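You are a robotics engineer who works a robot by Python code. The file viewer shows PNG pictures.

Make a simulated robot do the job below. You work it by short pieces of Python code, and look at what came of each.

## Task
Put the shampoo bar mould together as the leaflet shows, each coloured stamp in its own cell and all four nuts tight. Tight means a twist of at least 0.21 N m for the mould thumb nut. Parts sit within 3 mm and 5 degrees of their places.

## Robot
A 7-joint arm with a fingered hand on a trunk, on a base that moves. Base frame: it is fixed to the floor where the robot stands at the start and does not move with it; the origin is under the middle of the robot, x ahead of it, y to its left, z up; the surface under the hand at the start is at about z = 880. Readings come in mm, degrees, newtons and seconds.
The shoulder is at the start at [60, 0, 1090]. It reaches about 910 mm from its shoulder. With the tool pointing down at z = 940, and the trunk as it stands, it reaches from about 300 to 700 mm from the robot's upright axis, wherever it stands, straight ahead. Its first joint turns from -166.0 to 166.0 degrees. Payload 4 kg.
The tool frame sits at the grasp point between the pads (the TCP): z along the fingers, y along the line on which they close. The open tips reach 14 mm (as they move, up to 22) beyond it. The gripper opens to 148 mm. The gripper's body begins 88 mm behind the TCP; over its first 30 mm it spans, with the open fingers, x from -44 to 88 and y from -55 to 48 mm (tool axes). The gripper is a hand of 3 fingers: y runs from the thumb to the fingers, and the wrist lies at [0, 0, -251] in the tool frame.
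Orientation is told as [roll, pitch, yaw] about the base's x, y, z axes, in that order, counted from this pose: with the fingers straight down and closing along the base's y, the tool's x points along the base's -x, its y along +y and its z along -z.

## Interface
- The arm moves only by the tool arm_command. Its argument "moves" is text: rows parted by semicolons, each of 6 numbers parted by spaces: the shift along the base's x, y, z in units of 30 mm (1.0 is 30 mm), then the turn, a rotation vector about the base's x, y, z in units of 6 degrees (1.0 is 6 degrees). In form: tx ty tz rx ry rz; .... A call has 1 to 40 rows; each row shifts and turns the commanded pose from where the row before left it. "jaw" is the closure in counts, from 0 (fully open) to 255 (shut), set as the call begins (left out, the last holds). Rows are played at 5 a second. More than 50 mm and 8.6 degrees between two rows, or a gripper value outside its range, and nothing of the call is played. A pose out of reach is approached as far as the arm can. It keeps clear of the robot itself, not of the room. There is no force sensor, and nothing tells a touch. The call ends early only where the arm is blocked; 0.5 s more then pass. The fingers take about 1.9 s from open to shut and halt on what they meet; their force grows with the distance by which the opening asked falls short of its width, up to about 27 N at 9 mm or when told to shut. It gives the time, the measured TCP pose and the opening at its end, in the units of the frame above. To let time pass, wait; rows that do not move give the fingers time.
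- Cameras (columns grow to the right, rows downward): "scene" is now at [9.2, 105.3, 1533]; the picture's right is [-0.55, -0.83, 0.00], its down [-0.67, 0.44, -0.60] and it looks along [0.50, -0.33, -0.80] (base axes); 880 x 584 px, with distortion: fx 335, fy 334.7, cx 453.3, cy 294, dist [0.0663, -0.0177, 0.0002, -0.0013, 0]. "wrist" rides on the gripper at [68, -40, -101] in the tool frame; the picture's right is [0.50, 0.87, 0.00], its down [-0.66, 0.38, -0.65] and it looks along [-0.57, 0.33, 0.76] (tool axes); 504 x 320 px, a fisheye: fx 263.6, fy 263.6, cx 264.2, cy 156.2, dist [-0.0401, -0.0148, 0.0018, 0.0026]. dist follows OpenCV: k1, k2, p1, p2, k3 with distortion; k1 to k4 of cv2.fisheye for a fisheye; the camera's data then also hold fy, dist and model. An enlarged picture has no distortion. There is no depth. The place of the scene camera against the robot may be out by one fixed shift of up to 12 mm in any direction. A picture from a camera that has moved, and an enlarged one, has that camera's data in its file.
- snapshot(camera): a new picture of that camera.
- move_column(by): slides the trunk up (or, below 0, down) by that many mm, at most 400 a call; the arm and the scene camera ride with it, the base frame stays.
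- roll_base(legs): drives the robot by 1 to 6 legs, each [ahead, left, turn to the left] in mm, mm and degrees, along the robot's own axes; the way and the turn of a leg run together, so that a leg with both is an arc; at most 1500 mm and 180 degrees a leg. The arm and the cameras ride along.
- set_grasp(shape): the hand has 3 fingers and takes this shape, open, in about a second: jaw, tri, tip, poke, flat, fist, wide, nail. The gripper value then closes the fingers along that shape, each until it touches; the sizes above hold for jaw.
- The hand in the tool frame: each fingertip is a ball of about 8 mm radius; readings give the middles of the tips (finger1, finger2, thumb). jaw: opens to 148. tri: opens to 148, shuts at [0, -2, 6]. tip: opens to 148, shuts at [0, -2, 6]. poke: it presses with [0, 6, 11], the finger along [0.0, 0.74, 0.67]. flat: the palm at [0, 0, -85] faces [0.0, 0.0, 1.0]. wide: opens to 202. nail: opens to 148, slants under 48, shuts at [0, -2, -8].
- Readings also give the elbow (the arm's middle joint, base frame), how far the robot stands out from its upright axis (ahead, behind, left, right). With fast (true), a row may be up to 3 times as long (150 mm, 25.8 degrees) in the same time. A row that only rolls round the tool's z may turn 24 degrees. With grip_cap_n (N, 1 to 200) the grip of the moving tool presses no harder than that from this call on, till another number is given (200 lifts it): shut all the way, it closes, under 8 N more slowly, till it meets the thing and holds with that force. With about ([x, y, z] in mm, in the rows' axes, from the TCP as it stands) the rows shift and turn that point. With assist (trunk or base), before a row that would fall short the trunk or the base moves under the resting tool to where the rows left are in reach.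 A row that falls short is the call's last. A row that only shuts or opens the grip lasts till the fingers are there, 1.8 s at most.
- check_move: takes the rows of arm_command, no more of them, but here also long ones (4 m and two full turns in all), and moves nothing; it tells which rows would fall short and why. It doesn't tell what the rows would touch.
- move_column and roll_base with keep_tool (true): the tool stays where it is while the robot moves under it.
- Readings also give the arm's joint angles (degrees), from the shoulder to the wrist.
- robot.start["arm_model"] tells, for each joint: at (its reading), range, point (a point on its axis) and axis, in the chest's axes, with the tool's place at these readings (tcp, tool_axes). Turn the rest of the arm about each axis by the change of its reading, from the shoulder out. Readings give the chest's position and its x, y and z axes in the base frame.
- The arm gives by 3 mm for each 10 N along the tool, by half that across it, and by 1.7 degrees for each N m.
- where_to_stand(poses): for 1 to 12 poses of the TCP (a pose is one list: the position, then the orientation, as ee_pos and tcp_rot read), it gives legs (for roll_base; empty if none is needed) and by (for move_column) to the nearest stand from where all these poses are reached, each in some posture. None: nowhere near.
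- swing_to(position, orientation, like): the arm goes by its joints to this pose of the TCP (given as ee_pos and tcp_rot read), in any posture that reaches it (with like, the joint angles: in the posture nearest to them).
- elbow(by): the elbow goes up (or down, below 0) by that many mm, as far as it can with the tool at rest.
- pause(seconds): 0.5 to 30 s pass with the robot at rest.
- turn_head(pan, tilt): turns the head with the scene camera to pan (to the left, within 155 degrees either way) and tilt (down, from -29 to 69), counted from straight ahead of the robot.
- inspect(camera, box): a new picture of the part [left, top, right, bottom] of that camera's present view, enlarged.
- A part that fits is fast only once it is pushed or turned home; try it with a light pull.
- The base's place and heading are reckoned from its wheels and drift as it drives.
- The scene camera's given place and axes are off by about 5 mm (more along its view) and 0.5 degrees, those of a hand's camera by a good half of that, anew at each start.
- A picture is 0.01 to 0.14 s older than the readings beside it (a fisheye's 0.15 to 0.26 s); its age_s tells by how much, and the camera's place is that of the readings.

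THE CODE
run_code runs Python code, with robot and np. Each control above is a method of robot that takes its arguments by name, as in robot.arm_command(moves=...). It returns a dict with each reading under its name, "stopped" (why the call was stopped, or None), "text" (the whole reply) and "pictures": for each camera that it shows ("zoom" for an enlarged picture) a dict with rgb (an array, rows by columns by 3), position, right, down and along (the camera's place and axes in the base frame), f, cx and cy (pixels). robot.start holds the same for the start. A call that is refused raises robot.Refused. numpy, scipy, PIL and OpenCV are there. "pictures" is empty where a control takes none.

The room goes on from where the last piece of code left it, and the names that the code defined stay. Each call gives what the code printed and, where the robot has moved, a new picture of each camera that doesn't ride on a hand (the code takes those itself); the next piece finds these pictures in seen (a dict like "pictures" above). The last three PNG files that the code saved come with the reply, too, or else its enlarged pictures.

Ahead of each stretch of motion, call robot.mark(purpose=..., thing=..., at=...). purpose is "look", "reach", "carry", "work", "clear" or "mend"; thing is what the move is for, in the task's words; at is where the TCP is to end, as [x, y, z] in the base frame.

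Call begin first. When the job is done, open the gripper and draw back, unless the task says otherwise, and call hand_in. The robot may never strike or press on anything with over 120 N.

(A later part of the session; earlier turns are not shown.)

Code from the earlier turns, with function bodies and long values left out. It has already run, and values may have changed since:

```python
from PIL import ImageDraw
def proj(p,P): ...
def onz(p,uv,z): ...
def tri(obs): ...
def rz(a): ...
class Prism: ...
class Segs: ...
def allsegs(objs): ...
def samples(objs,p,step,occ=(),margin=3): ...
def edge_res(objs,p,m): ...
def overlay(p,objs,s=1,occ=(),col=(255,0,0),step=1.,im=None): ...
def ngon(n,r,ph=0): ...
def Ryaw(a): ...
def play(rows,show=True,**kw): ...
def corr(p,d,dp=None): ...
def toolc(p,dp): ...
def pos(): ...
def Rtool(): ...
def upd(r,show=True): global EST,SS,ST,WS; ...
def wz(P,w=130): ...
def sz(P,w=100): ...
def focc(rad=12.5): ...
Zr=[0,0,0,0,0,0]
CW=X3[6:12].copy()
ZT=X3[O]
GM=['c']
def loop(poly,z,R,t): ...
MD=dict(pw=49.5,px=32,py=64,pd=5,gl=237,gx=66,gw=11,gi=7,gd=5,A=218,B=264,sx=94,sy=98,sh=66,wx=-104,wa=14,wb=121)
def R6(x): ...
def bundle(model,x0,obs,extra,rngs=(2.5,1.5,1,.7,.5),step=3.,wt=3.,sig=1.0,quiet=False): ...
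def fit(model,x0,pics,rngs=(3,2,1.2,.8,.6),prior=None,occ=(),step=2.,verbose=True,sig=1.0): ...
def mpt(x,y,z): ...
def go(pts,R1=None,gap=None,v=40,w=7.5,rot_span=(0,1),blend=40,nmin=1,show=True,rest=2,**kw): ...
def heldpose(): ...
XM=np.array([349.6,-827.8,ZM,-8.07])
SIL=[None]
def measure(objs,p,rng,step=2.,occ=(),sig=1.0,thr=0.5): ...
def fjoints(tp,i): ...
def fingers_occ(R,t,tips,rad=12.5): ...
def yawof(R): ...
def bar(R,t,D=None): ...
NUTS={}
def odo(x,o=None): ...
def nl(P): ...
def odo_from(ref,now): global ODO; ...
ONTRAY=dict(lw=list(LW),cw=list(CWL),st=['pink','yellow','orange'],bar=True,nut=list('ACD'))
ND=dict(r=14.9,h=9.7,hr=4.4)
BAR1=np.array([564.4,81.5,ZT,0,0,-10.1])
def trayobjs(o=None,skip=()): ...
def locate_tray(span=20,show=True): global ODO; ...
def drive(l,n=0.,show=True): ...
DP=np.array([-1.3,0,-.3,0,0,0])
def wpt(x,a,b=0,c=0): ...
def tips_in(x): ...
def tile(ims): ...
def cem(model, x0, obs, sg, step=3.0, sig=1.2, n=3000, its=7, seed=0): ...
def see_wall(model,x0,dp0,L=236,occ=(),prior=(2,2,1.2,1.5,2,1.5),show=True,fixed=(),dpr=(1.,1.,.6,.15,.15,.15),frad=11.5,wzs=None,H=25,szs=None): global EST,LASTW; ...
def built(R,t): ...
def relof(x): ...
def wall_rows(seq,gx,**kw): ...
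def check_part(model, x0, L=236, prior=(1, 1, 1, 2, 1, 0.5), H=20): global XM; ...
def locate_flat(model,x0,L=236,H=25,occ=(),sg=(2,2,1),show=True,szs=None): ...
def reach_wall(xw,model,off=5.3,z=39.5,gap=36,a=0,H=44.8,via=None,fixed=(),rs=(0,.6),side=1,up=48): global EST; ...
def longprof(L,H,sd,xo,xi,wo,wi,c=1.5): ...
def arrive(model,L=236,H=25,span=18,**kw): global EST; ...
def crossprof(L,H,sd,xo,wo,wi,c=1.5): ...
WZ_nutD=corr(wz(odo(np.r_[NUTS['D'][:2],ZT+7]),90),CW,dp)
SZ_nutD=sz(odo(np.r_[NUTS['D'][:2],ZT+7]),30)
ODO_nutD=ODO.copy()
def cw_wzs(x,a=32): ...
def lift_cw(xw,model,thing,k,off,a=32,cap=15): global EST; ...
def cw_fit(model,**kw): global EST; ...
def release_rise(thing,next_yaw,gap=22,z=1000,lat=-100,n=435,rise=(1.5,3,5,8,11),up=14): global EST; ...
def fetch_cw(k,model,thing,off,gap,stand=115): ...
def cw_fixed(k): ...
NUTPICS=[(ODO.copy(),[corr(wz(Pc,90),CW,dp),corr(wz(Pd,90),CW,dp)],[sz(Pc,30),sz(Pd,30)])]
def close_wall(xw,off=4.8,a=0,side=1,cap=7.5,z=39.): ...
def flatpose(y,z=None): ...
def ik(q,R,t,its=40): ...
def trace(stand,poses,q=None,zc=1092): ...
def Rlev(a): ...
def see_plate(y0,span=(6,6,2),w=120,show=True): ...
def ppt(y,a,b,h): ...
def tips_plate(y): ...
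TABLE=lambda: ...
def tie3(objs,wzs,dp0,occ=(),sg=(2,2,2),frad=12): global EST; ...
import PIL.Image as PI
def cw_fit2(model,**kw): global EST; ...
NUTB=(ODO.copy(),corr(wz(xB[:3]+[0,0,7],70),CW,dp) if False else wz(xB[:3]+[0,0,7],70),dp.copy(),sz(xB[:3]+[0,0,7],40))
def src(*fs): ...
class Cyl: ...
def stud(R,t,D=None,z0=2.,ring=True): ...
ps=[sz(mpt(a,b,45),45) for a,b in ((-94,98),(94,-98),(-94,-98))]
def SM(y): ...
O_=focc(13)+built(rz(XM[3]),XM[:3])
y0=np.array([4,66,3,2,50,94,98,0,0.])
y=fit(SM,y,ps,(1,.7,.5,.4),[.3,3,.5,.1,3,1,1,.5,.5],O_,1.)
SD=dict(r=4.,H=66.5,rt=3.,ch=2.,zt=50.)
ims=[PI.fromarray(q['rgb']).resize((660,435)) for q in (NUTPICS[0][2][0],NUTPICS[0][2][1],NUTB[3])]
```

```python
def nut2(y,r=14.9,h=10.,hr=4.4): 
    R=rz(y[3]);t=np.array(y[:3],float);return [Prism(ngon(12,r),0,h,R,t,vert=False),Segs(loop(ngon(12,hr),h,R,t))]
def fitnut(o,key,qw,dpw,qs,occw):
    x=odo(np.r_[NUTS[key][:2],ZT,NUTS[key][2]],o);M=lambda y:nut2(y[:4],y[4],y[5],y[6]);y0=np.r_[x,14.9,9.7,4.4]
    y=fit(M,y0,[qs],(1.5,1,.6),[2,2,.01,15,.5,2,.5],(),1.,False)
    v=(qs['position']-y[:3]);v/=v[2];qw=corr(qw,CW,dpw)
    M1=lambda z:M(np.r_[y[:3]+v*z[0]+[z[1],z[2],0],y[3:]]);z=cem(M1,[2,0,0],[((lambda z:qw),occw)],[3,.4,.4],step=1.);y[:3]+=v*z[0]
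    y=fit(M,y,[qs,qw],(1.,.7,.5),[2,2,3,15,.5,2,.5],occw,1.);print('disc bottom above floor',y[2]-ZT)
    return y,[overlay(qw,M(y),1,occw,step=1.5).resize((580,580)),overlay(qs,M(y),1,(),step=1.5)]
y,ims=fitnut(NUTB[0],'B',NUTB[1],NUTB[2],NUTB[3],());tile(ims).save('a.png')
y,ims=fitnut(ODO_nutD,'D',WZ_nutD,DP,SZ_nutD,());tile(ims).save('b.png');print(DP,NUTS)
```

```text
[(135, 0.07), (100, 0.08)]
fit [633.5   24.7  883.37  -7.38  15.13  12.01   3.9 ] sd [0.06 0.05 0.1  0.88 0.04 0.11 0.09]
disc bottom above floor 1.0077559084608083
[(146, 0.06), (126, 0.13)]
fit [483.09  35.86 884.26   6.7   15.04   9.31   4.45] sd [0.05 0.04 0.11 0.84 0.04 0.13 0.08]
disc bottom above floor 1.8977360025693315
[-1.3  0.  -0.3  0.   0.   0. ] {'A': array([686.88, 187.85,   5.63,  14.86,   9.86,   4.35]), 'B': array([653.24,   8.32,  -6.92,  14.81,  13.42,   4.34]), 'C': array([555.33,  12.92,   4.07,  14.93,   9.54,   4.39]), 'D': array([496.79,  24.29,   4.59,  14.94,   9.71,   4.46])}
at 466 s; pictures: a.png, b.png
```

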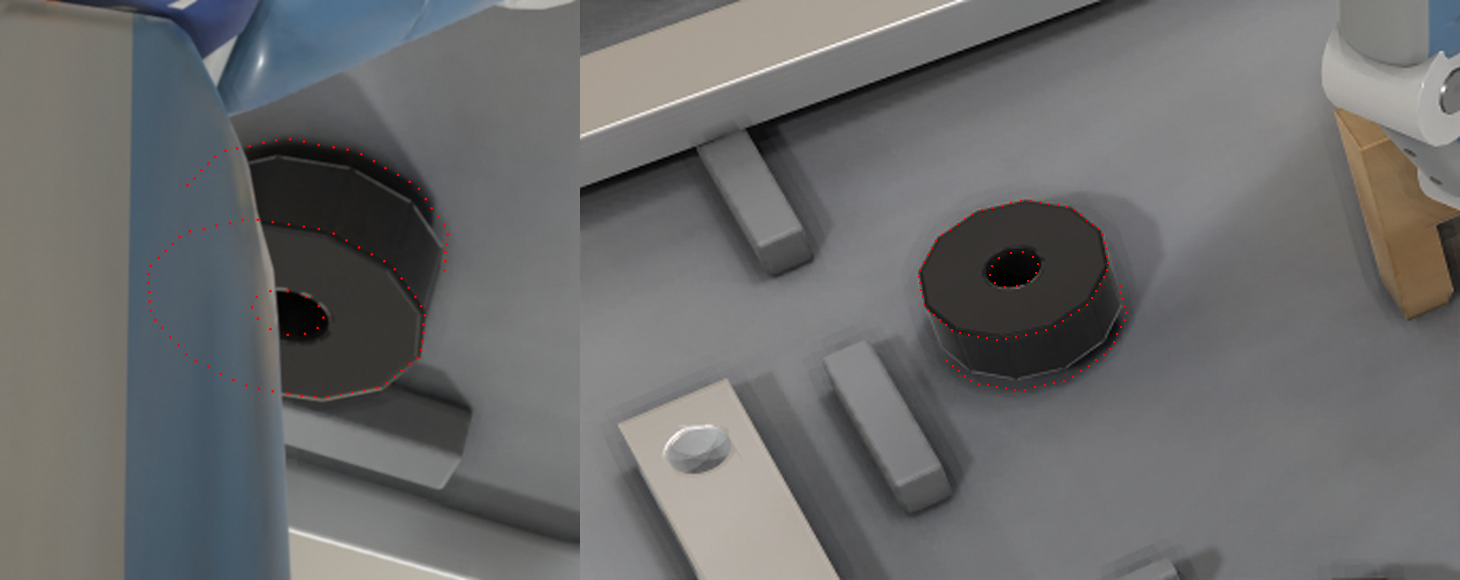

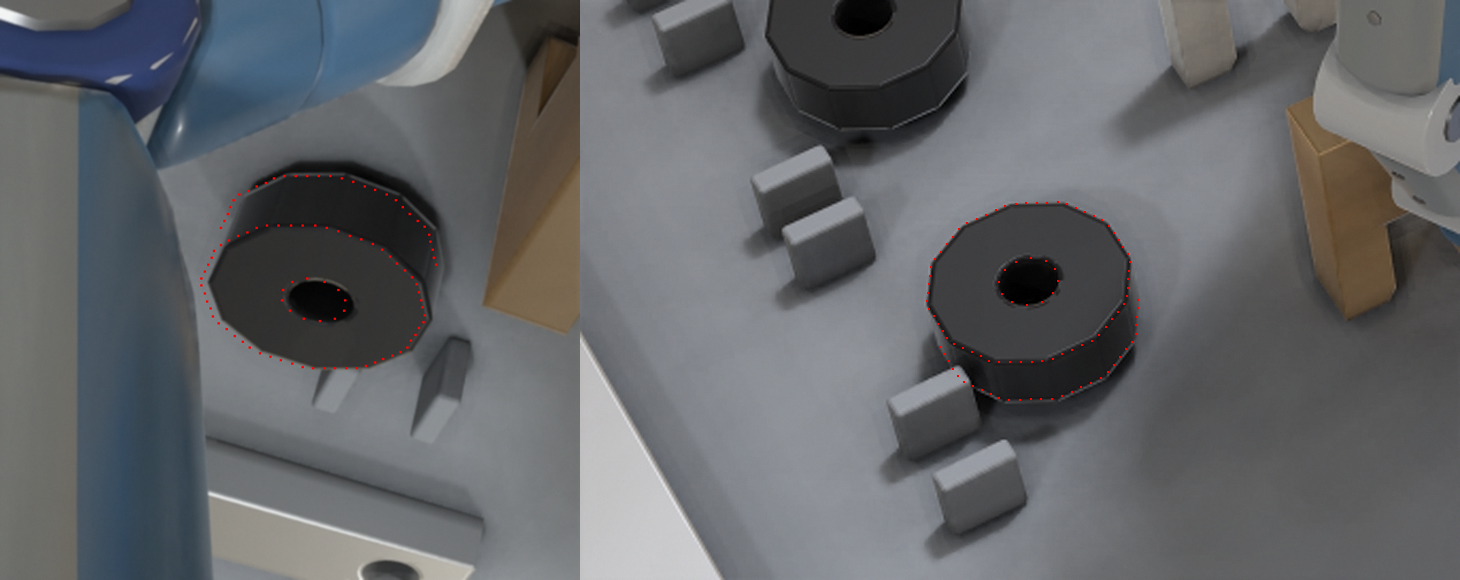

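```python
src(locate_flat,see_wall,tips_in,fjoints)
robot.mark(purpose='reach',thing='bar',at=list(map(float,odo(BAR1)[:3]+[0,0,1])))
drive(205);locate_tray(span=24)
mbar=lambda x:bar(R6(x),x[:3])
xb=locate_flat(mbar,odo(BAR1),L=211,H=5,occ=trayobjs(skip=['bar']));print(xb,nl(xb[:3]))
```

```text
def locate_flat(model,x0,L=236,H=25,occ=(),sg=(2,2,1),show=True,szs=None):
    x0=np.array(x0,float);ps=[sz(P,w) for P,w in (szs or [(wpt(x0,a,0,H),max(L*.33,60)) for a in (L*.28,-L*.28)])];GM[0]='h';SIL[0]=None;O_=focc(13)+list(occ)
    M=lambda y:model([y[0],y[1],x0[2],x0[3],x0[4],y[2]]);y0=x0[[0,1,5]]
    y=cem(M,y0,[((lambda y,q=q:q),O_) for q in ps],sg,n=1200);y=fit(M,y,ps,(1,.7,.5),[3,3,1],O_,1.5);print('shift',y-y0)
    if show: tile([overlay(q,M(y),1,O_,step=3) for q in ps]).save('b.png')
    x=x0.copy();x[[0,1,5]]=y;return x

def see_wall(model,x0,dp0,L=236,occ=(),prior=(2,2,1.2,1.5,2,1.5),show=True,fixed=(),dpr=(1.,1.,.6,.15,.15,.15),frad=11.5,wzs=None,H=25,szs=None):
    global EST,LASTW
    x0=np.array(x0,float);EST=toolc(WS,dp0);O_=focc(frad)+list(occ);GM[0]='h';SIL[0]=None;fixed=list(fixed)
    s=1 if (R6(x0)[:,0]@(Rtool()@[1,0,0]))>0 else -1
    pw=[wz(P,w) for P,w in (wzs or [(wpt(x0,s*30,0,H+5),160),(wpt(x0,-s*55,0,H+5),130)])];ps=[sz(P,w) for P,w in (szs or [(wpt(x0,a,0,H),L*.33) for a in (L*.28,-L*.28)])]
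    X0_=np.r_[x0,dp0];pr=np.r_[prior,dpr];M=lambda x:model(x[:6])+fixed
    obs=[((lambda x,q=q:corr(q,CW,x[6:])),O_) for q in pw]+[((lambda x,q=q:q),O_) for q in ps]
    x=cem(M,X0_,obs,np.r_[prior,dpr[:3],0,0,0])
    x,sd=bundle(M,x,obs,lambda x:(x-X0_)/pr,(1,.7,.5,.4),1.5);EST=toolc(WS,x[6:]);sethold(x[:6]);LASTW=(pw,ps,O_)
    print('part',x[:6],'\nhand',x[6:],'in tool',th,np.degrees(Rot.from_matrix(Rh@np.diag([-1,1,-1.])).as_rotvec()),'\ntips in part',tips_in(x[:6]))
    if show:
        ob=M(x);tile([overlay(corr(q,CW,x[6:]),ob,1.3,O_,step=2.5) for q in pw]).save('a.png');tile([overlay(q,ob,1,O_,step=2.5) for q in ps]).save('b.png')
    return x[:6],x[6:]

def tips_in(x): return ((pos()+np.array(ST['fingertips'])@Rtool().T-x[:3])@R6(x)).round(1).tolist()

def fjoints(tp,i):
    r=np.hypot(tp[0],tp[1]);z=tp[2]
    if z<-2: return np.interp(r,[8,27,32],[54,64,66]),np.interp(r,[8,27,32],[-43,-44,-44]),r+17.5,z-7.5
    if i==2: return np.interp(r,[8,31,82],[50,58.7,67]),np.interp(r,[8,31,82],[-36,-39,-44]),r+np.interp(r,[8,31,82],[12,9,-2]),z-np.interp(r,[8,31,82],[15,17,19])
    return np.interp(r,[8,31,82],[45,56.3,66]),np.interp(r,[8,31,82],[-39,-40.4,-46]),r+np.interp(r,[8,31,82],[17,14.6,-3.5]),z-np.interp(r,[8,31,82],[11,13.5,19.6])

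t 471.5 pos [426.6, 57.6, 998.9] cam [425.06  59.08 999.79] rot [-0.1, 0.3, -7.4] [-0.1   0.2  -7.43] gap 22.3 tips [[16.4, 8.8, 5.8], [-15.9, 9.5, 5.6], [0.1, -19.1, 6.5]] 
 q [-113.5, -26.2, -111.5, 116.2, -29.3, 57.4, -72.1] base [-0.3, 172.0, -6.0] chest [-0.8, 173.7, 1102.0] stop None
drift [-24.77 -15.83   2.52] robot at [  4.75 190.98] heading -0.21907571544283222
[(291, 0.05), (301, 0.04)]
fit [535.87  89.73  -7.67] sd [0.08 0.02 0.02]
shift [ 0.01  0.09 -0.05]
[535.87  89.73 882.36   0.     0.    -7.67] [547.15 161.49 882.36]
at 471 s; pictures: scene, c.png, b.png
```

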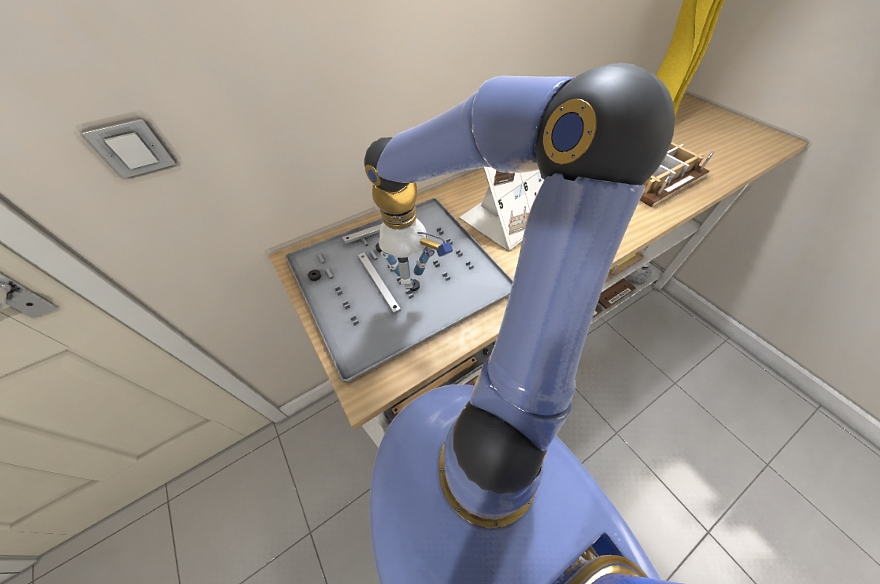

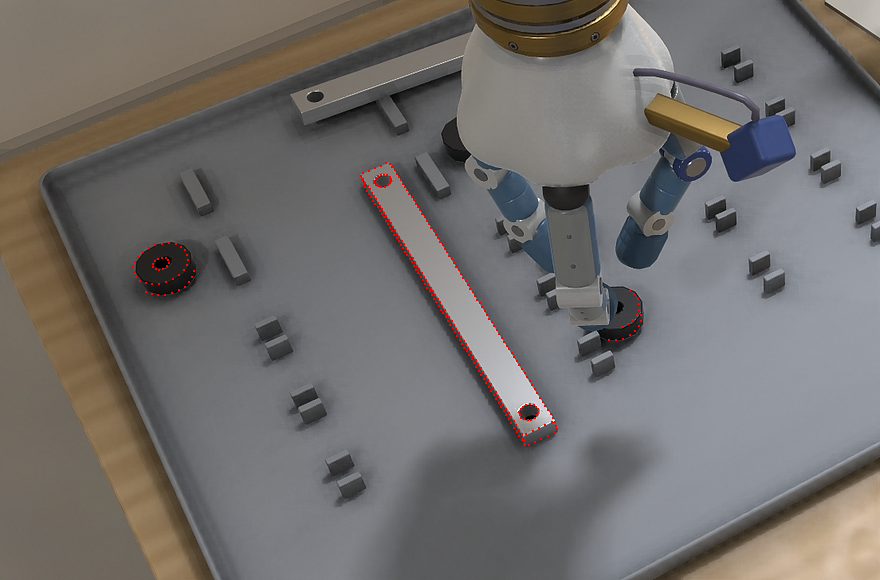

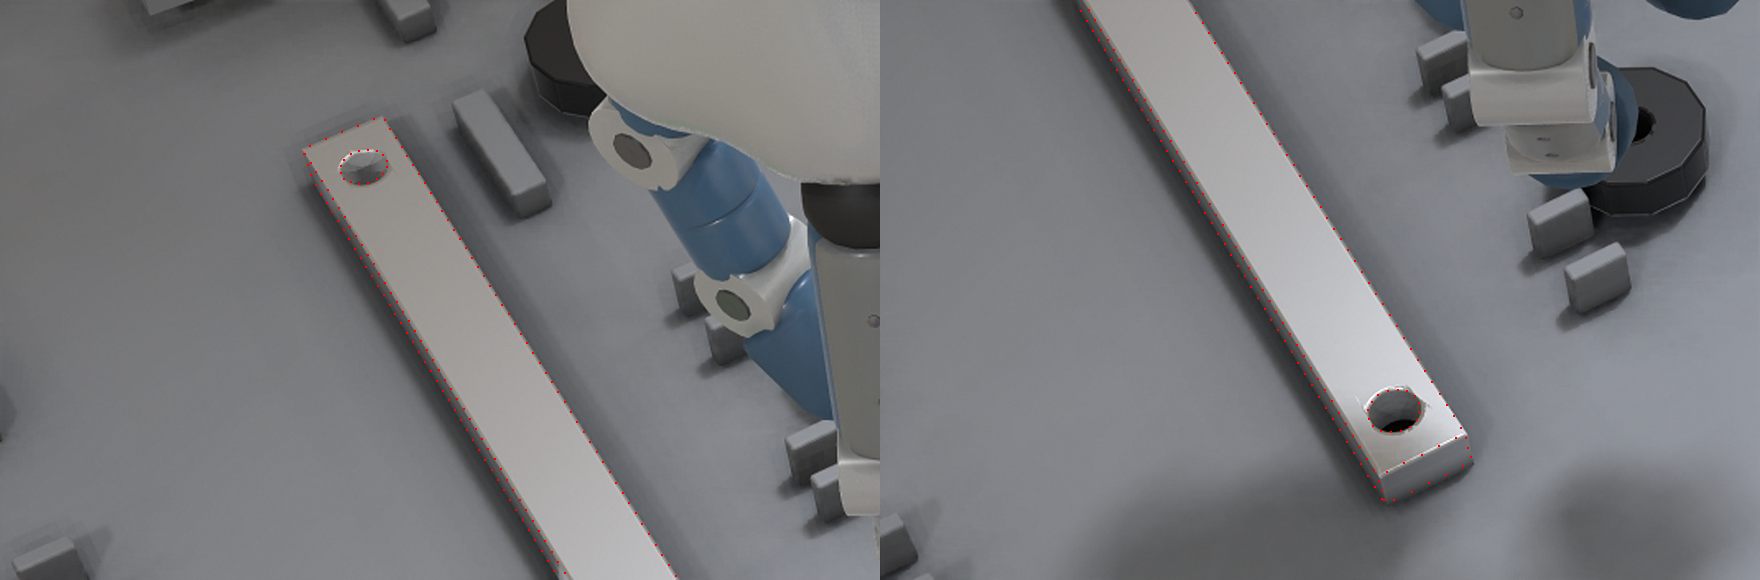

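```python
q=sz(wpt(xb,0,-30,0),90);im=PI.fromarray(q['rgb']);d=ImageDraw.Draw(im)
for a in range(-80,81,20):
    for b in range(-70,1,10):
        u,v=proj(q,wpt(xb,a,b,9))[0];d.ellipse([u-1.5,v-1.5,u+1.5,v+1.5],fill=(255,0,0))
        if b==-70 or b==0:d.text((u+3,v),'%d,%d'%(a,b),fill=(255,255,0))
im.save('b.png')
EST=toolc(WS,DP);q=wz(wpt(xb,0,-30,0),200);im=PI.fromarray(q['rgb']).resize((900,900));s=900/q['rgb'].shape[0];d=ImageDraw.Draw(im);q=corr(q,CW,DP)
for a in range(-80,81,20):
    for b in range(-70,1,10):
        u,v=proj(q,wpt(xb,a,b,9))[0]*s;d.ellipse([u-1.5,v-1.5,u+1.5,v+1.5],fill=(255,0,0))
        if b==-70 or b==0:d.text((u+3,v),'%d,%d'%(a,b),fill=(255,255,0))
im.save('a.png')
```

```text
at 471 s; pictures: b.png, a.png
```

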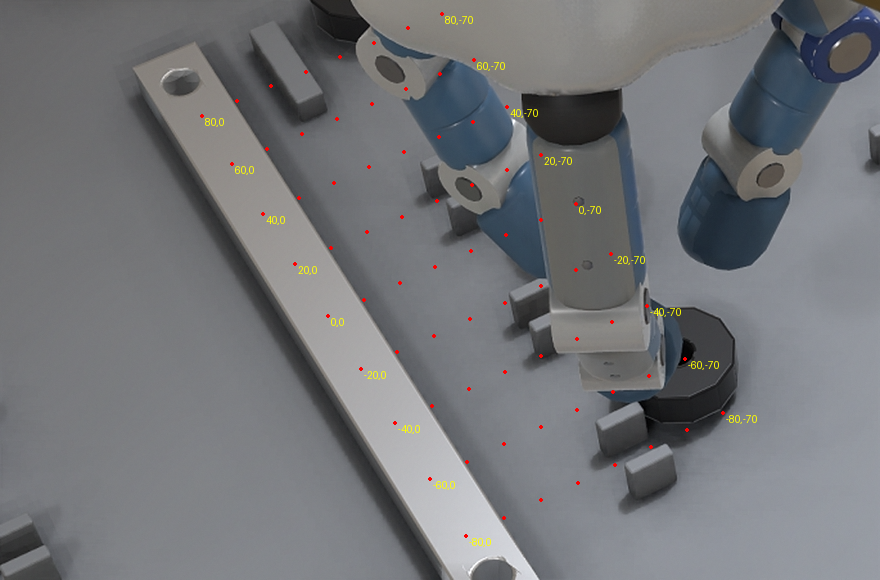

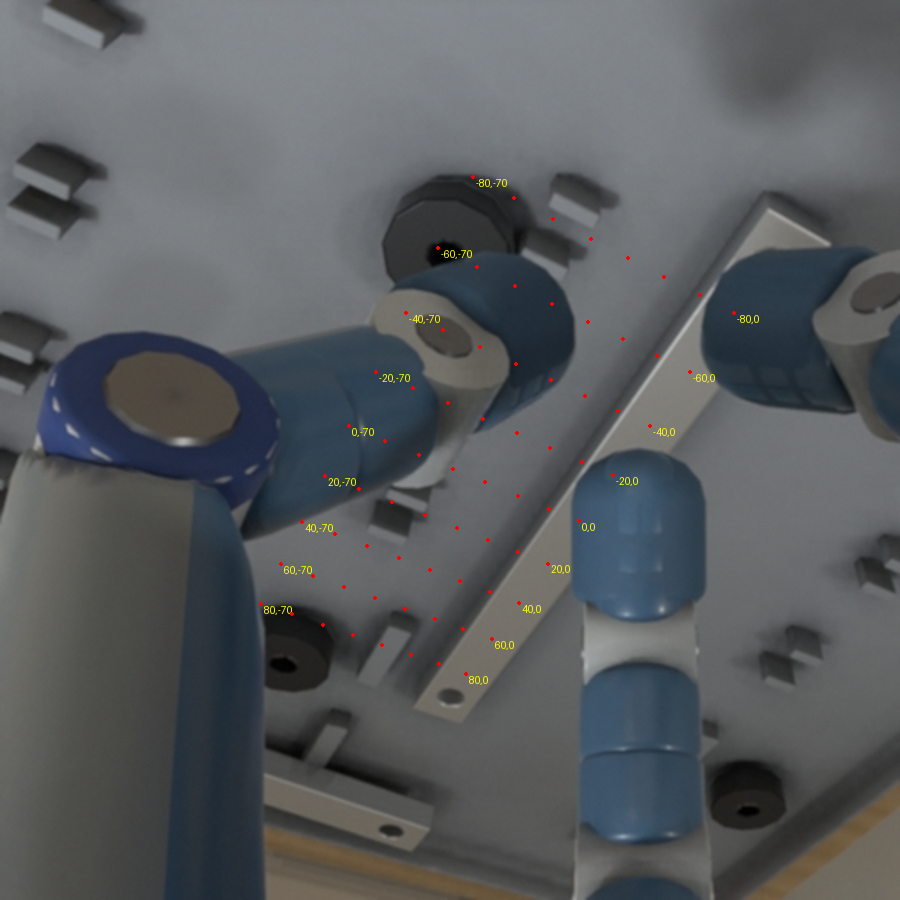

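```python
t=wpt(xb,0,7.5,5.);robot.mark(purpose='reach',thing='bar',at=list(map(float,wpt(xb,0,7.5,1.))))
upd(robot.set_grasp(shape='nail'),False);EST=toolc(WS,DP)
go([t+[0,0,50],t],Ryaw(xb[5]),gap=46,v=20,blend=25,rot_span=(0,.6),nmin=11)
dp=tie3(mbar(xb),[(wpt(xb,-45,0,5),150),(wpt(xb,70,0,5),110)],DP,sg=(2,2,1.2));print('tool',(pos()-xb[:3])@R6(xb),tips_in(xb),yawof(Rtool())-xb[5])
PI.fromarray(sz(wpt(xb,0,0,10),70)['rgb']).save('b.png');PI.fromarray(WS['rgb']).resize((1008,640)).save('c.png')
```

```text
t 475.4 pos [537.2, 95.0, 884.6] cam [538.14  96.48 885.83] rot [0.0, 0.3, -7.4] [-0.02  0.21 -7.39] gap 47.9 tips [[27.3, 14.8, -7.3], [-27.2, 15.5, -8.0], [-0.2, -31.2, -7.7]] 
 q [-139.6, -52.9, -124.1, 98.4, -51.1, 58.2, -54.0] base [-0.3, 171.7, -6.0] chest [-1.0, 172.7, 1101.8] stop None
[(167, 0.09), (202, 0.08)]
hand [-1.41  0.13 -0.58 -0.11  0.13  0.03] sd [0.47 0.06 0.22]
tool [-0.06  6.94  2.89] [[-27.4, 21.6, 10.3], [27.1, 22.6, 10.7], [0.4, -24.2, 10.7]] 0.30848404315198064
at 475 s; pictures: scene, a.png, b.png, c.png
```

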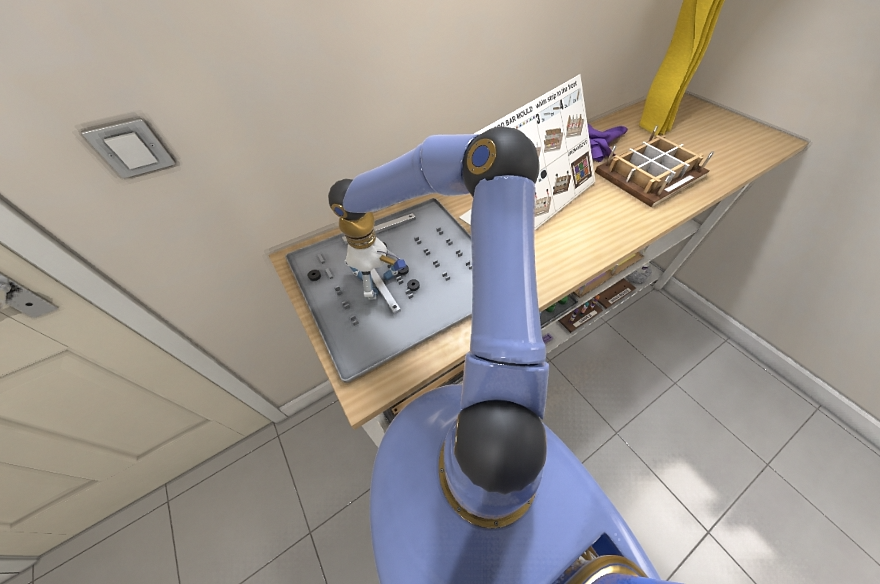

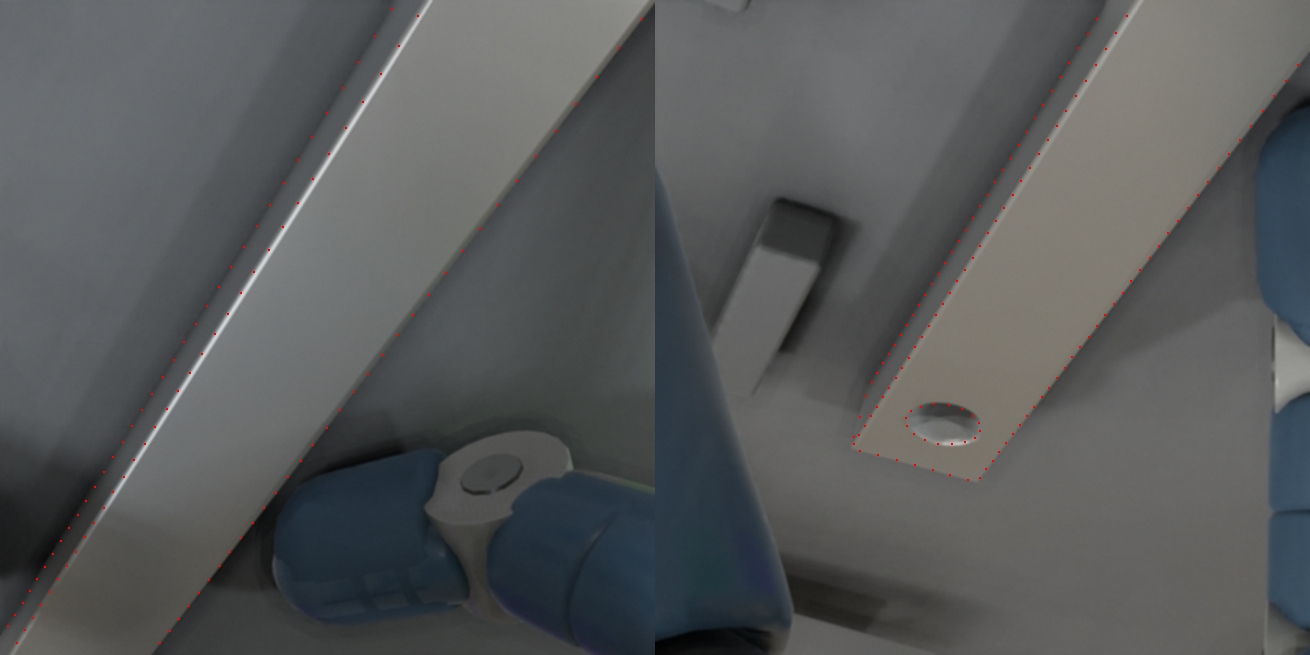

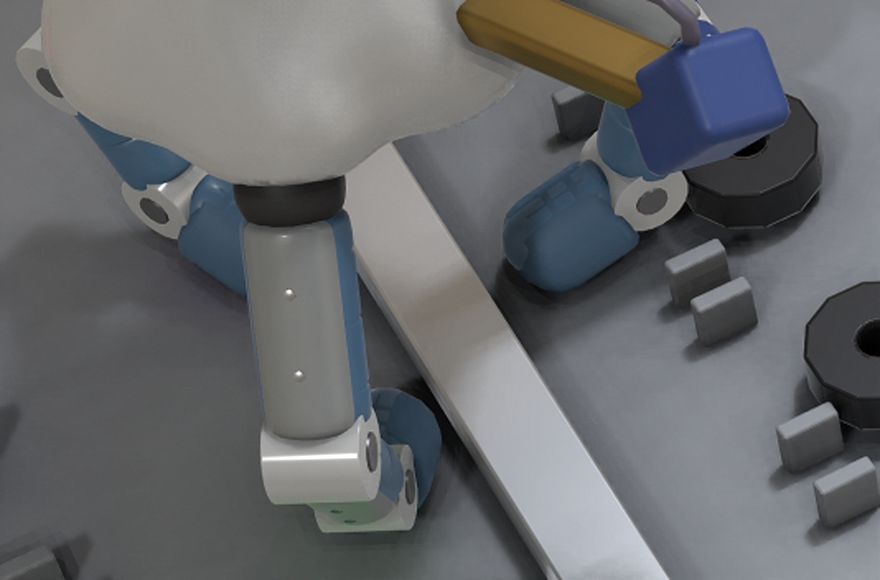

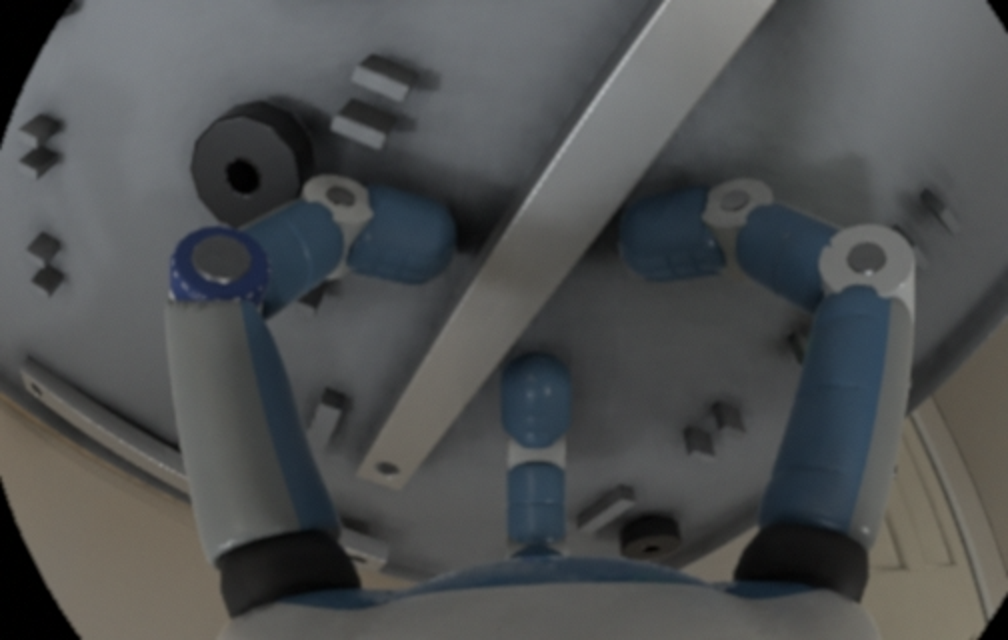

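```python
play([[0,0,-2.0,0,0,0],Zr,Zr,Zr,Zr,Zr,Zr],jaw=255,grip_cap_n=5)
EST=toolc(WS,dp);print('tool',(pos()-xb[:3])@R6(xb),tips_in(xb))
def bar_wzs(x): return [(wpt(x,-45,0,5),150),(wpt(x,70,0,5),110)]
PI.fromarray(sz(wpt(xb,0,0,10),70)['rgb']).save('b.png');PI.fromarray(wz(wpt(xb,0,0,5),150)['rgb']).save('a.png')
```

```text
t 477.3 pos [538.1, 95.3, 883.7] cam [537.32  96.91 884.17] rot [0.0, 0.3, -7.4] [ 0.03  0.13 -7.43] gap 22.0 tips [[12.0, 9.1, -9.4], [-12.2, 8.7, -9.0], [-0.5, -21.9, -7.8]] 
 q [-139.7, -53.0, -124.2, 98.4, -51.2, 58.0, -54.0] base [-0.3, 171.7, -6.0] chest [-0.9, 172.6, 1101.8] stop None
tool [-0.94  7.25  1.23] [[-12.9, 16.3, 10.7], [11.3, 16.0, 10.2], [-0.3, -14.6, 9.1]]
at 477 s; pictures: scene, b.png, a.png
```

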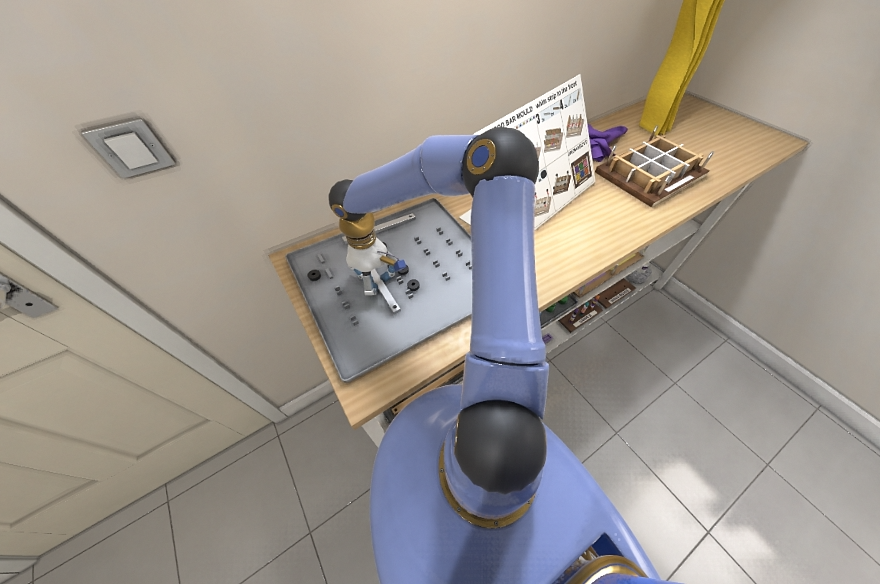

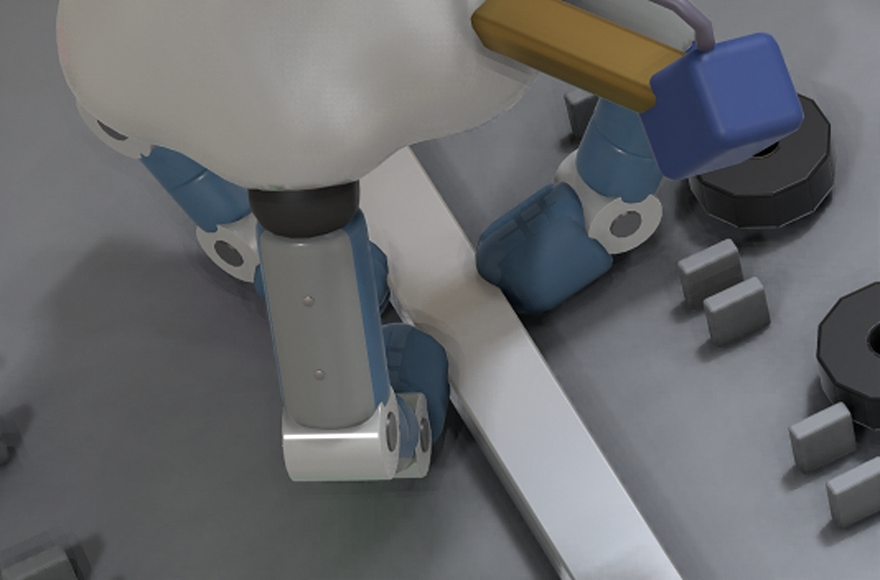

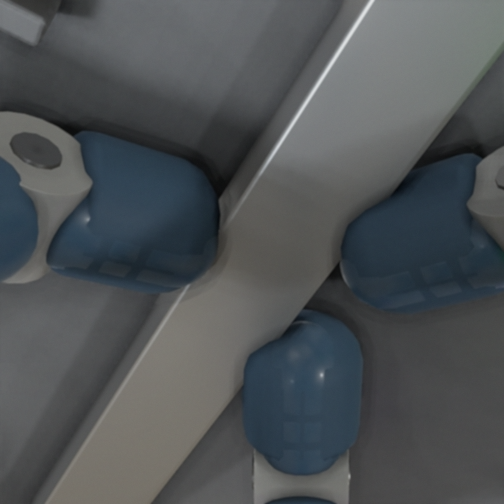

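```python
play([[0,0,-1.3,0,0,0],[0,0,-1.2,0,0,0],Zr,Zr],jaw=255,grip_cap_n=5)
EST=toolc(WS,dp);print('tool',(pos()-xb[:3])@R6(xb),tips_in(xb))
xh,dp=see_wall(mbar,xb,dp,L=211,H=5,prior=(1.5,1.5,.3,1,.2,1),wzs=bar_wzs(xb),szs=[(wpt(xb,-70,0,5),70),(wpt(xb,-10,0,5),70)])
```

```text
t 478.4 pos [539.1, 95.6, 883.1] cam [537.41  97.02 883.23] rot [0.0, 0.2, -7.4] [ 0.    0.14 -7.3 ] gap 21.2 tips [[12.0, 9.1, -9.4], [-12.0, 9.5, -10.2], [0.0, -22.6, -8.9]] 
 q [-139.8, -53.2, -124.3, 98.4, -51.4, 57.9, -53.8] base [-0.3, 171.7, -6.0] chest [-1.2, 172.7, 1101.8] stop None
tool [-0.86  7.38  0.29] [[-12.9, 16.4, 9.7], [11.1, 17.0, 10.4], [-0.7, -15.2, 9.2]]
[(136, 0.05), (193, 0.05), (198, 0.09), (156, 0.08)]
part [535.57  89.5  882.23   0.45  -0.1   -7.81] 
hand [-0.31 -0.71  0.01 -0.21  0.19  0.02] in tool [ 0.65 -6.95  1.04] [-0.69 -0.34  0.53] 
tips in part [[-11.4, 16.1, 10.3], [12.6, 16.7, 11.0], [0.9, -15.5, 10.1]]
at 478 s; pictures: scene, a.png, b.png
```

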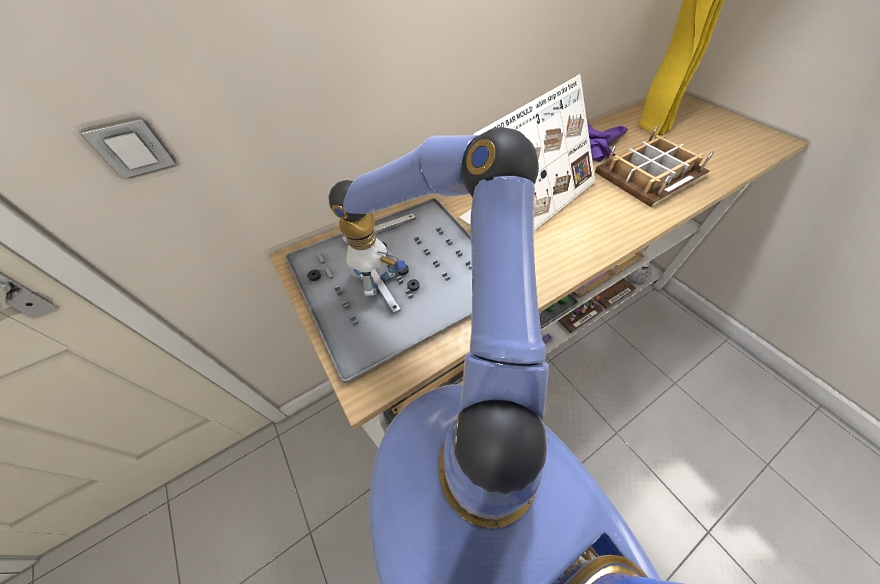

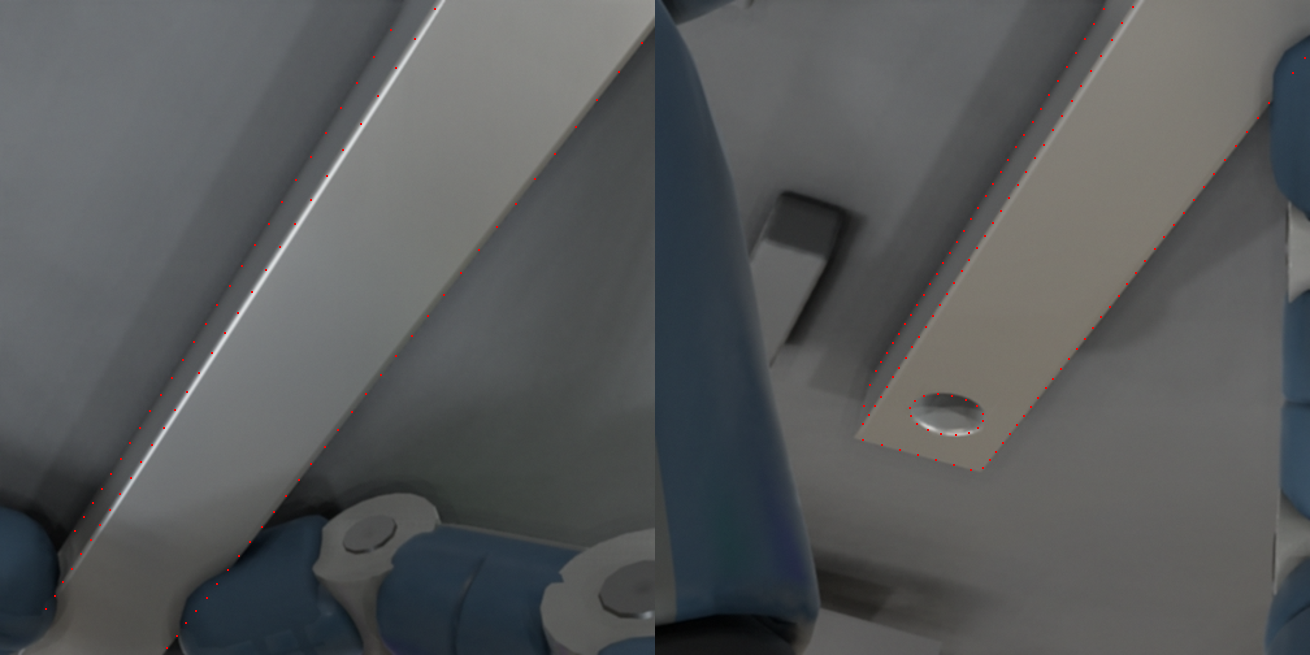

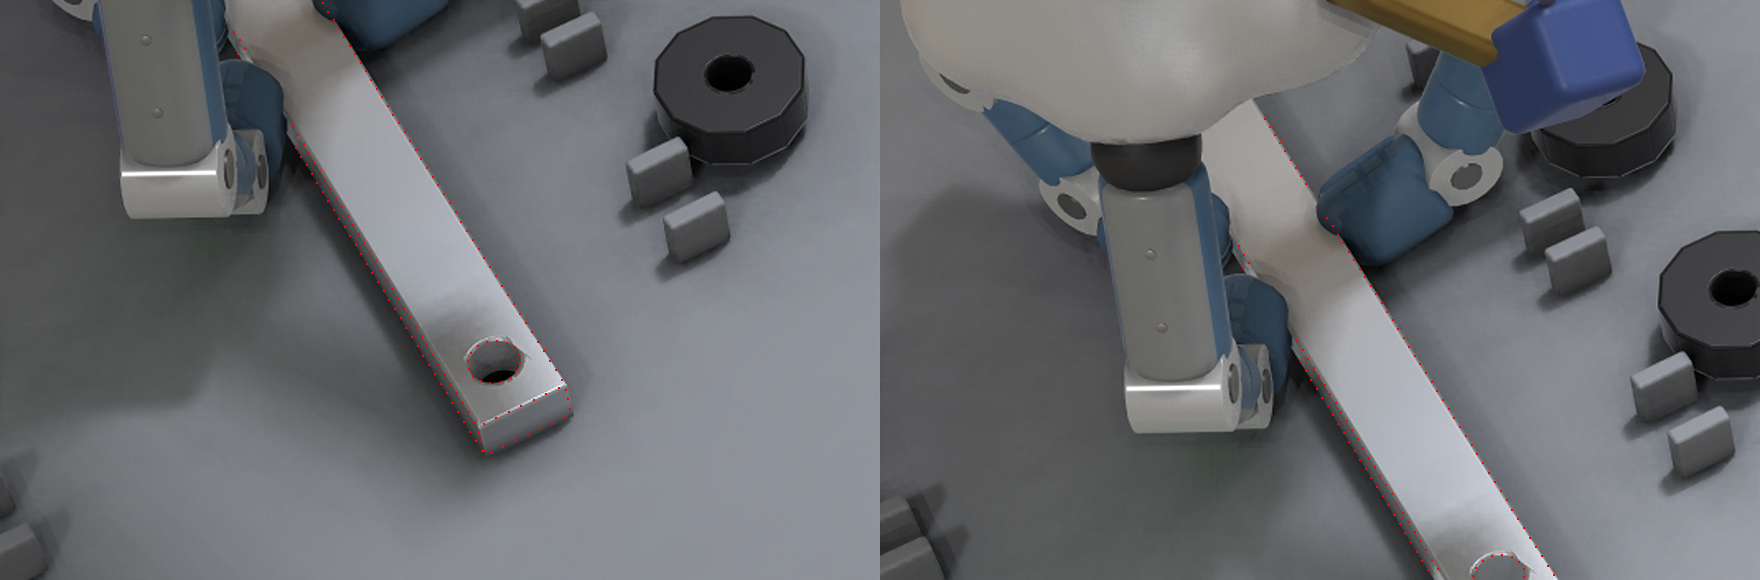

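```python
ONTRAY['bar']=False;robot.mark(purpose='carry',thing='bar',at=list(map(float,pos()+[0,0,26])))
play([[0,0,d,0,0,0] for d in (3,7,8,8)]+[Zr,Zr],jaw=255,grip_cap_n=7)
EST=toolc(WS,dp);x=heldpose()
bar_szs=lambda x:[(wpt(x,-70,0,5),70),(wpt(x,-10,0,5),70)]
xh,dp=see_wall(mbar,x,dp,L=211,H=5,prior=(1.5,1.5,2.5,4,2,1.5),wzs=bar_wzs(x),szs=bar_szs(x))
```

```text
t 479.7 pos [538.6, 95.4, 908.9] cam [538.33  96.18 908.74] rot [0.0, 0.3, -7.4] [-0.04  0.2  -7.52] gap 20.0 tips [[12.4, 9.7, -9.6], [-12.7, 7.7, -9.1], [0.3, -20.6, -9.2]] 
 q [-138.4, -51.1, -121.9, 97.8, -49.4, 60.6, -55.1] base [-0.3, 171.7, -6.0] chest [-0.8, 172.6, 1101.8] stop None
[(135, 0.1), (187, 0.02), (189, 0.1), (148, 0.06)]
part [534.43  88.99 907.88  -2.24   0.76  -7.96] 
hand [ 0.04  0.01 -0.08 -0.11  0.18  0.14] in tool [ 2.98 -7.64  0.82] [2.14 0.1  0.58] 
tips in part [[-9.6, 16.8, 11.0], [15.5, 15.1, 10.5], [2.8, -13.3, 9.5]]
at 480 s; pictures: scene, a.png, b.png
```

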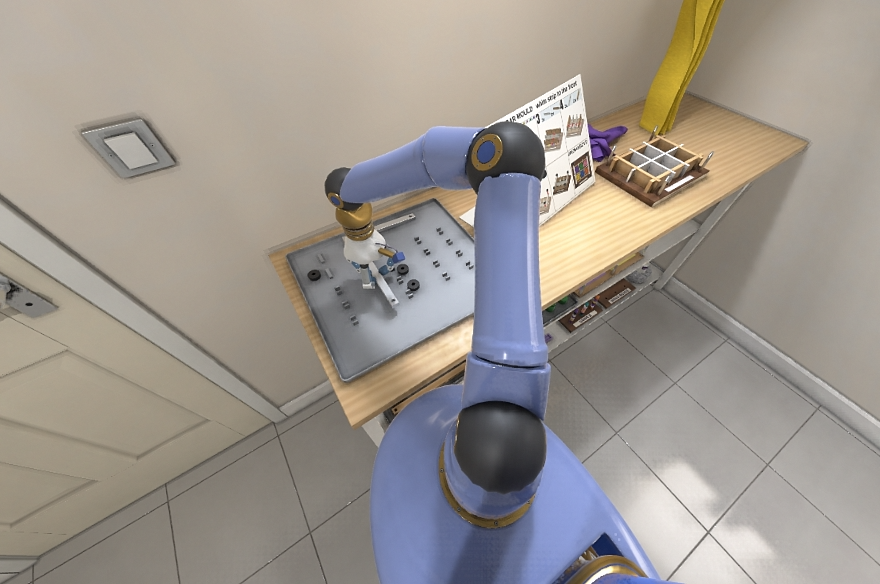

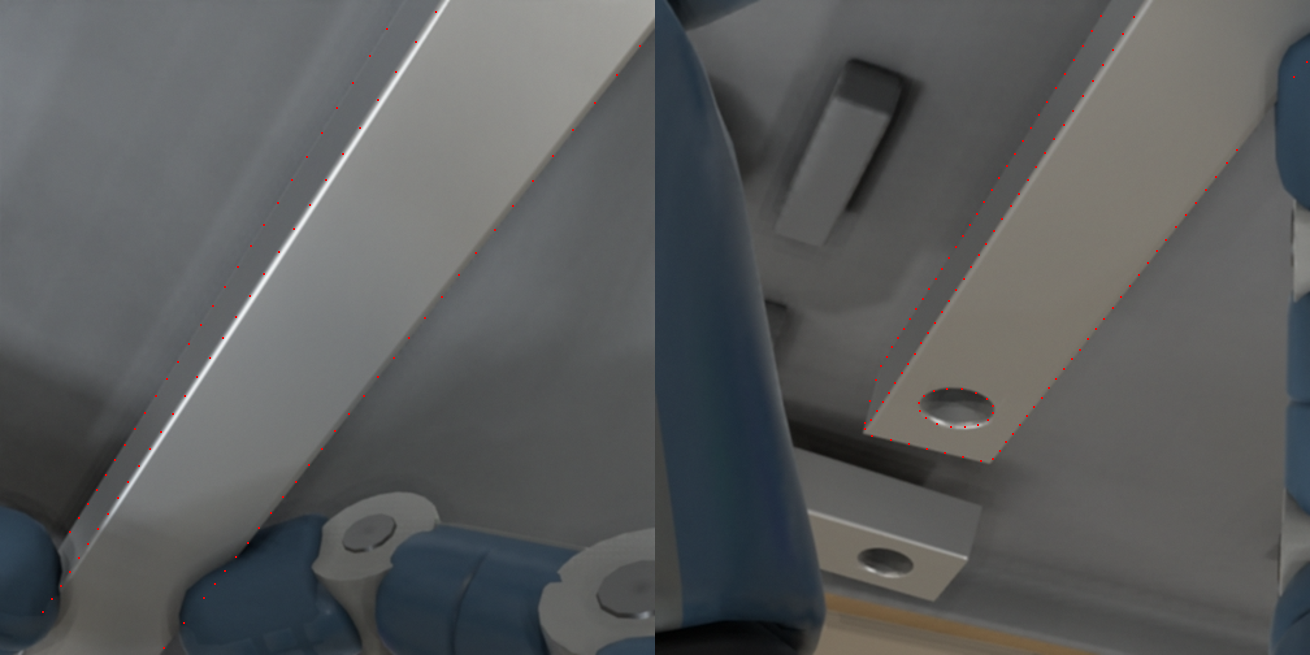

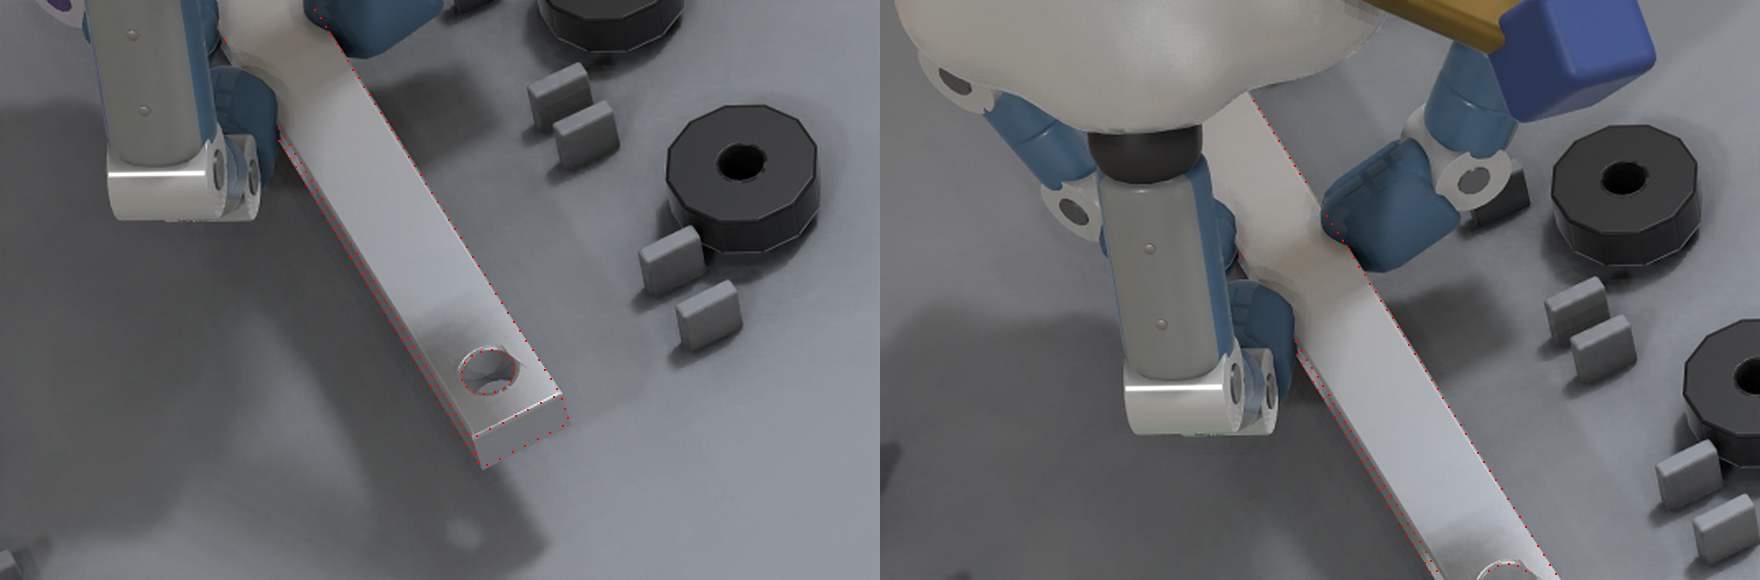

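```python
EST=toolc(WS,dp);x=xh.copy();x[:3]+=R6(x)@[2,0,0]
pw=[wz(wpt(x,-45,0,5),150),wz(wpt(x,90,0,5),60)];ps=[sz(wpt(x,-90,0,5),40),sz(wpt(x,-40,0,5),70)];O_=focc(13)
def BM(y): return bar(R6(y[:6]),y[:3],dict(L=y[12],w=y[13],h=y[14],hx=94,hr=y[15]))
Y0=np.r_[x,dp,211.5,18,10,5.];obs=[((lambda y,q=q:corr(q,CW,y[6:12])),O_) for q in pw]+[((lambda y,q=q:q),O_) for q in ps]
y=cem(BM,Y0,obs,[1.5,1,1,2,1,.5,.7,.7,.5,0,0,0,.7,.2,.2,.2],step=1.5,n=5000,its=9)
y,sd=bundle(BM,y,obs,lambda y:(y-Y0)/np.array([2,2,2,3,2,1,1,1,.6,.15,.15,.15,1,.4,.4,.4]),(.8,.6,.4),1.2);print(y,sd)
tile([overlay(corr(q,CW,y[6:12]),BM(y),1.5,O_,step=2) for q in pw]).save('a.png');tile([overlay(q,BM(y),1,O_,step=2) for q in ps]).save('b.png')
```

```text
[(177, 0.06), (130, 0.08), (242, 0.04), (256, 0.06)]
[535.9   88.54 905.62  -1.97   0.14  -7.82   0.16  -0.77   0.24  -0.08   0.24   0.38 210.49  17.73  10.5    5.08] [0.54 0.21 0.73 0.19 0.19 0.04 0.6  0.25 0.53 0.14 0.14 0.08 0.25 0.05 0.13 0.07]
at 480 s; pictures: a.png, b.png
```

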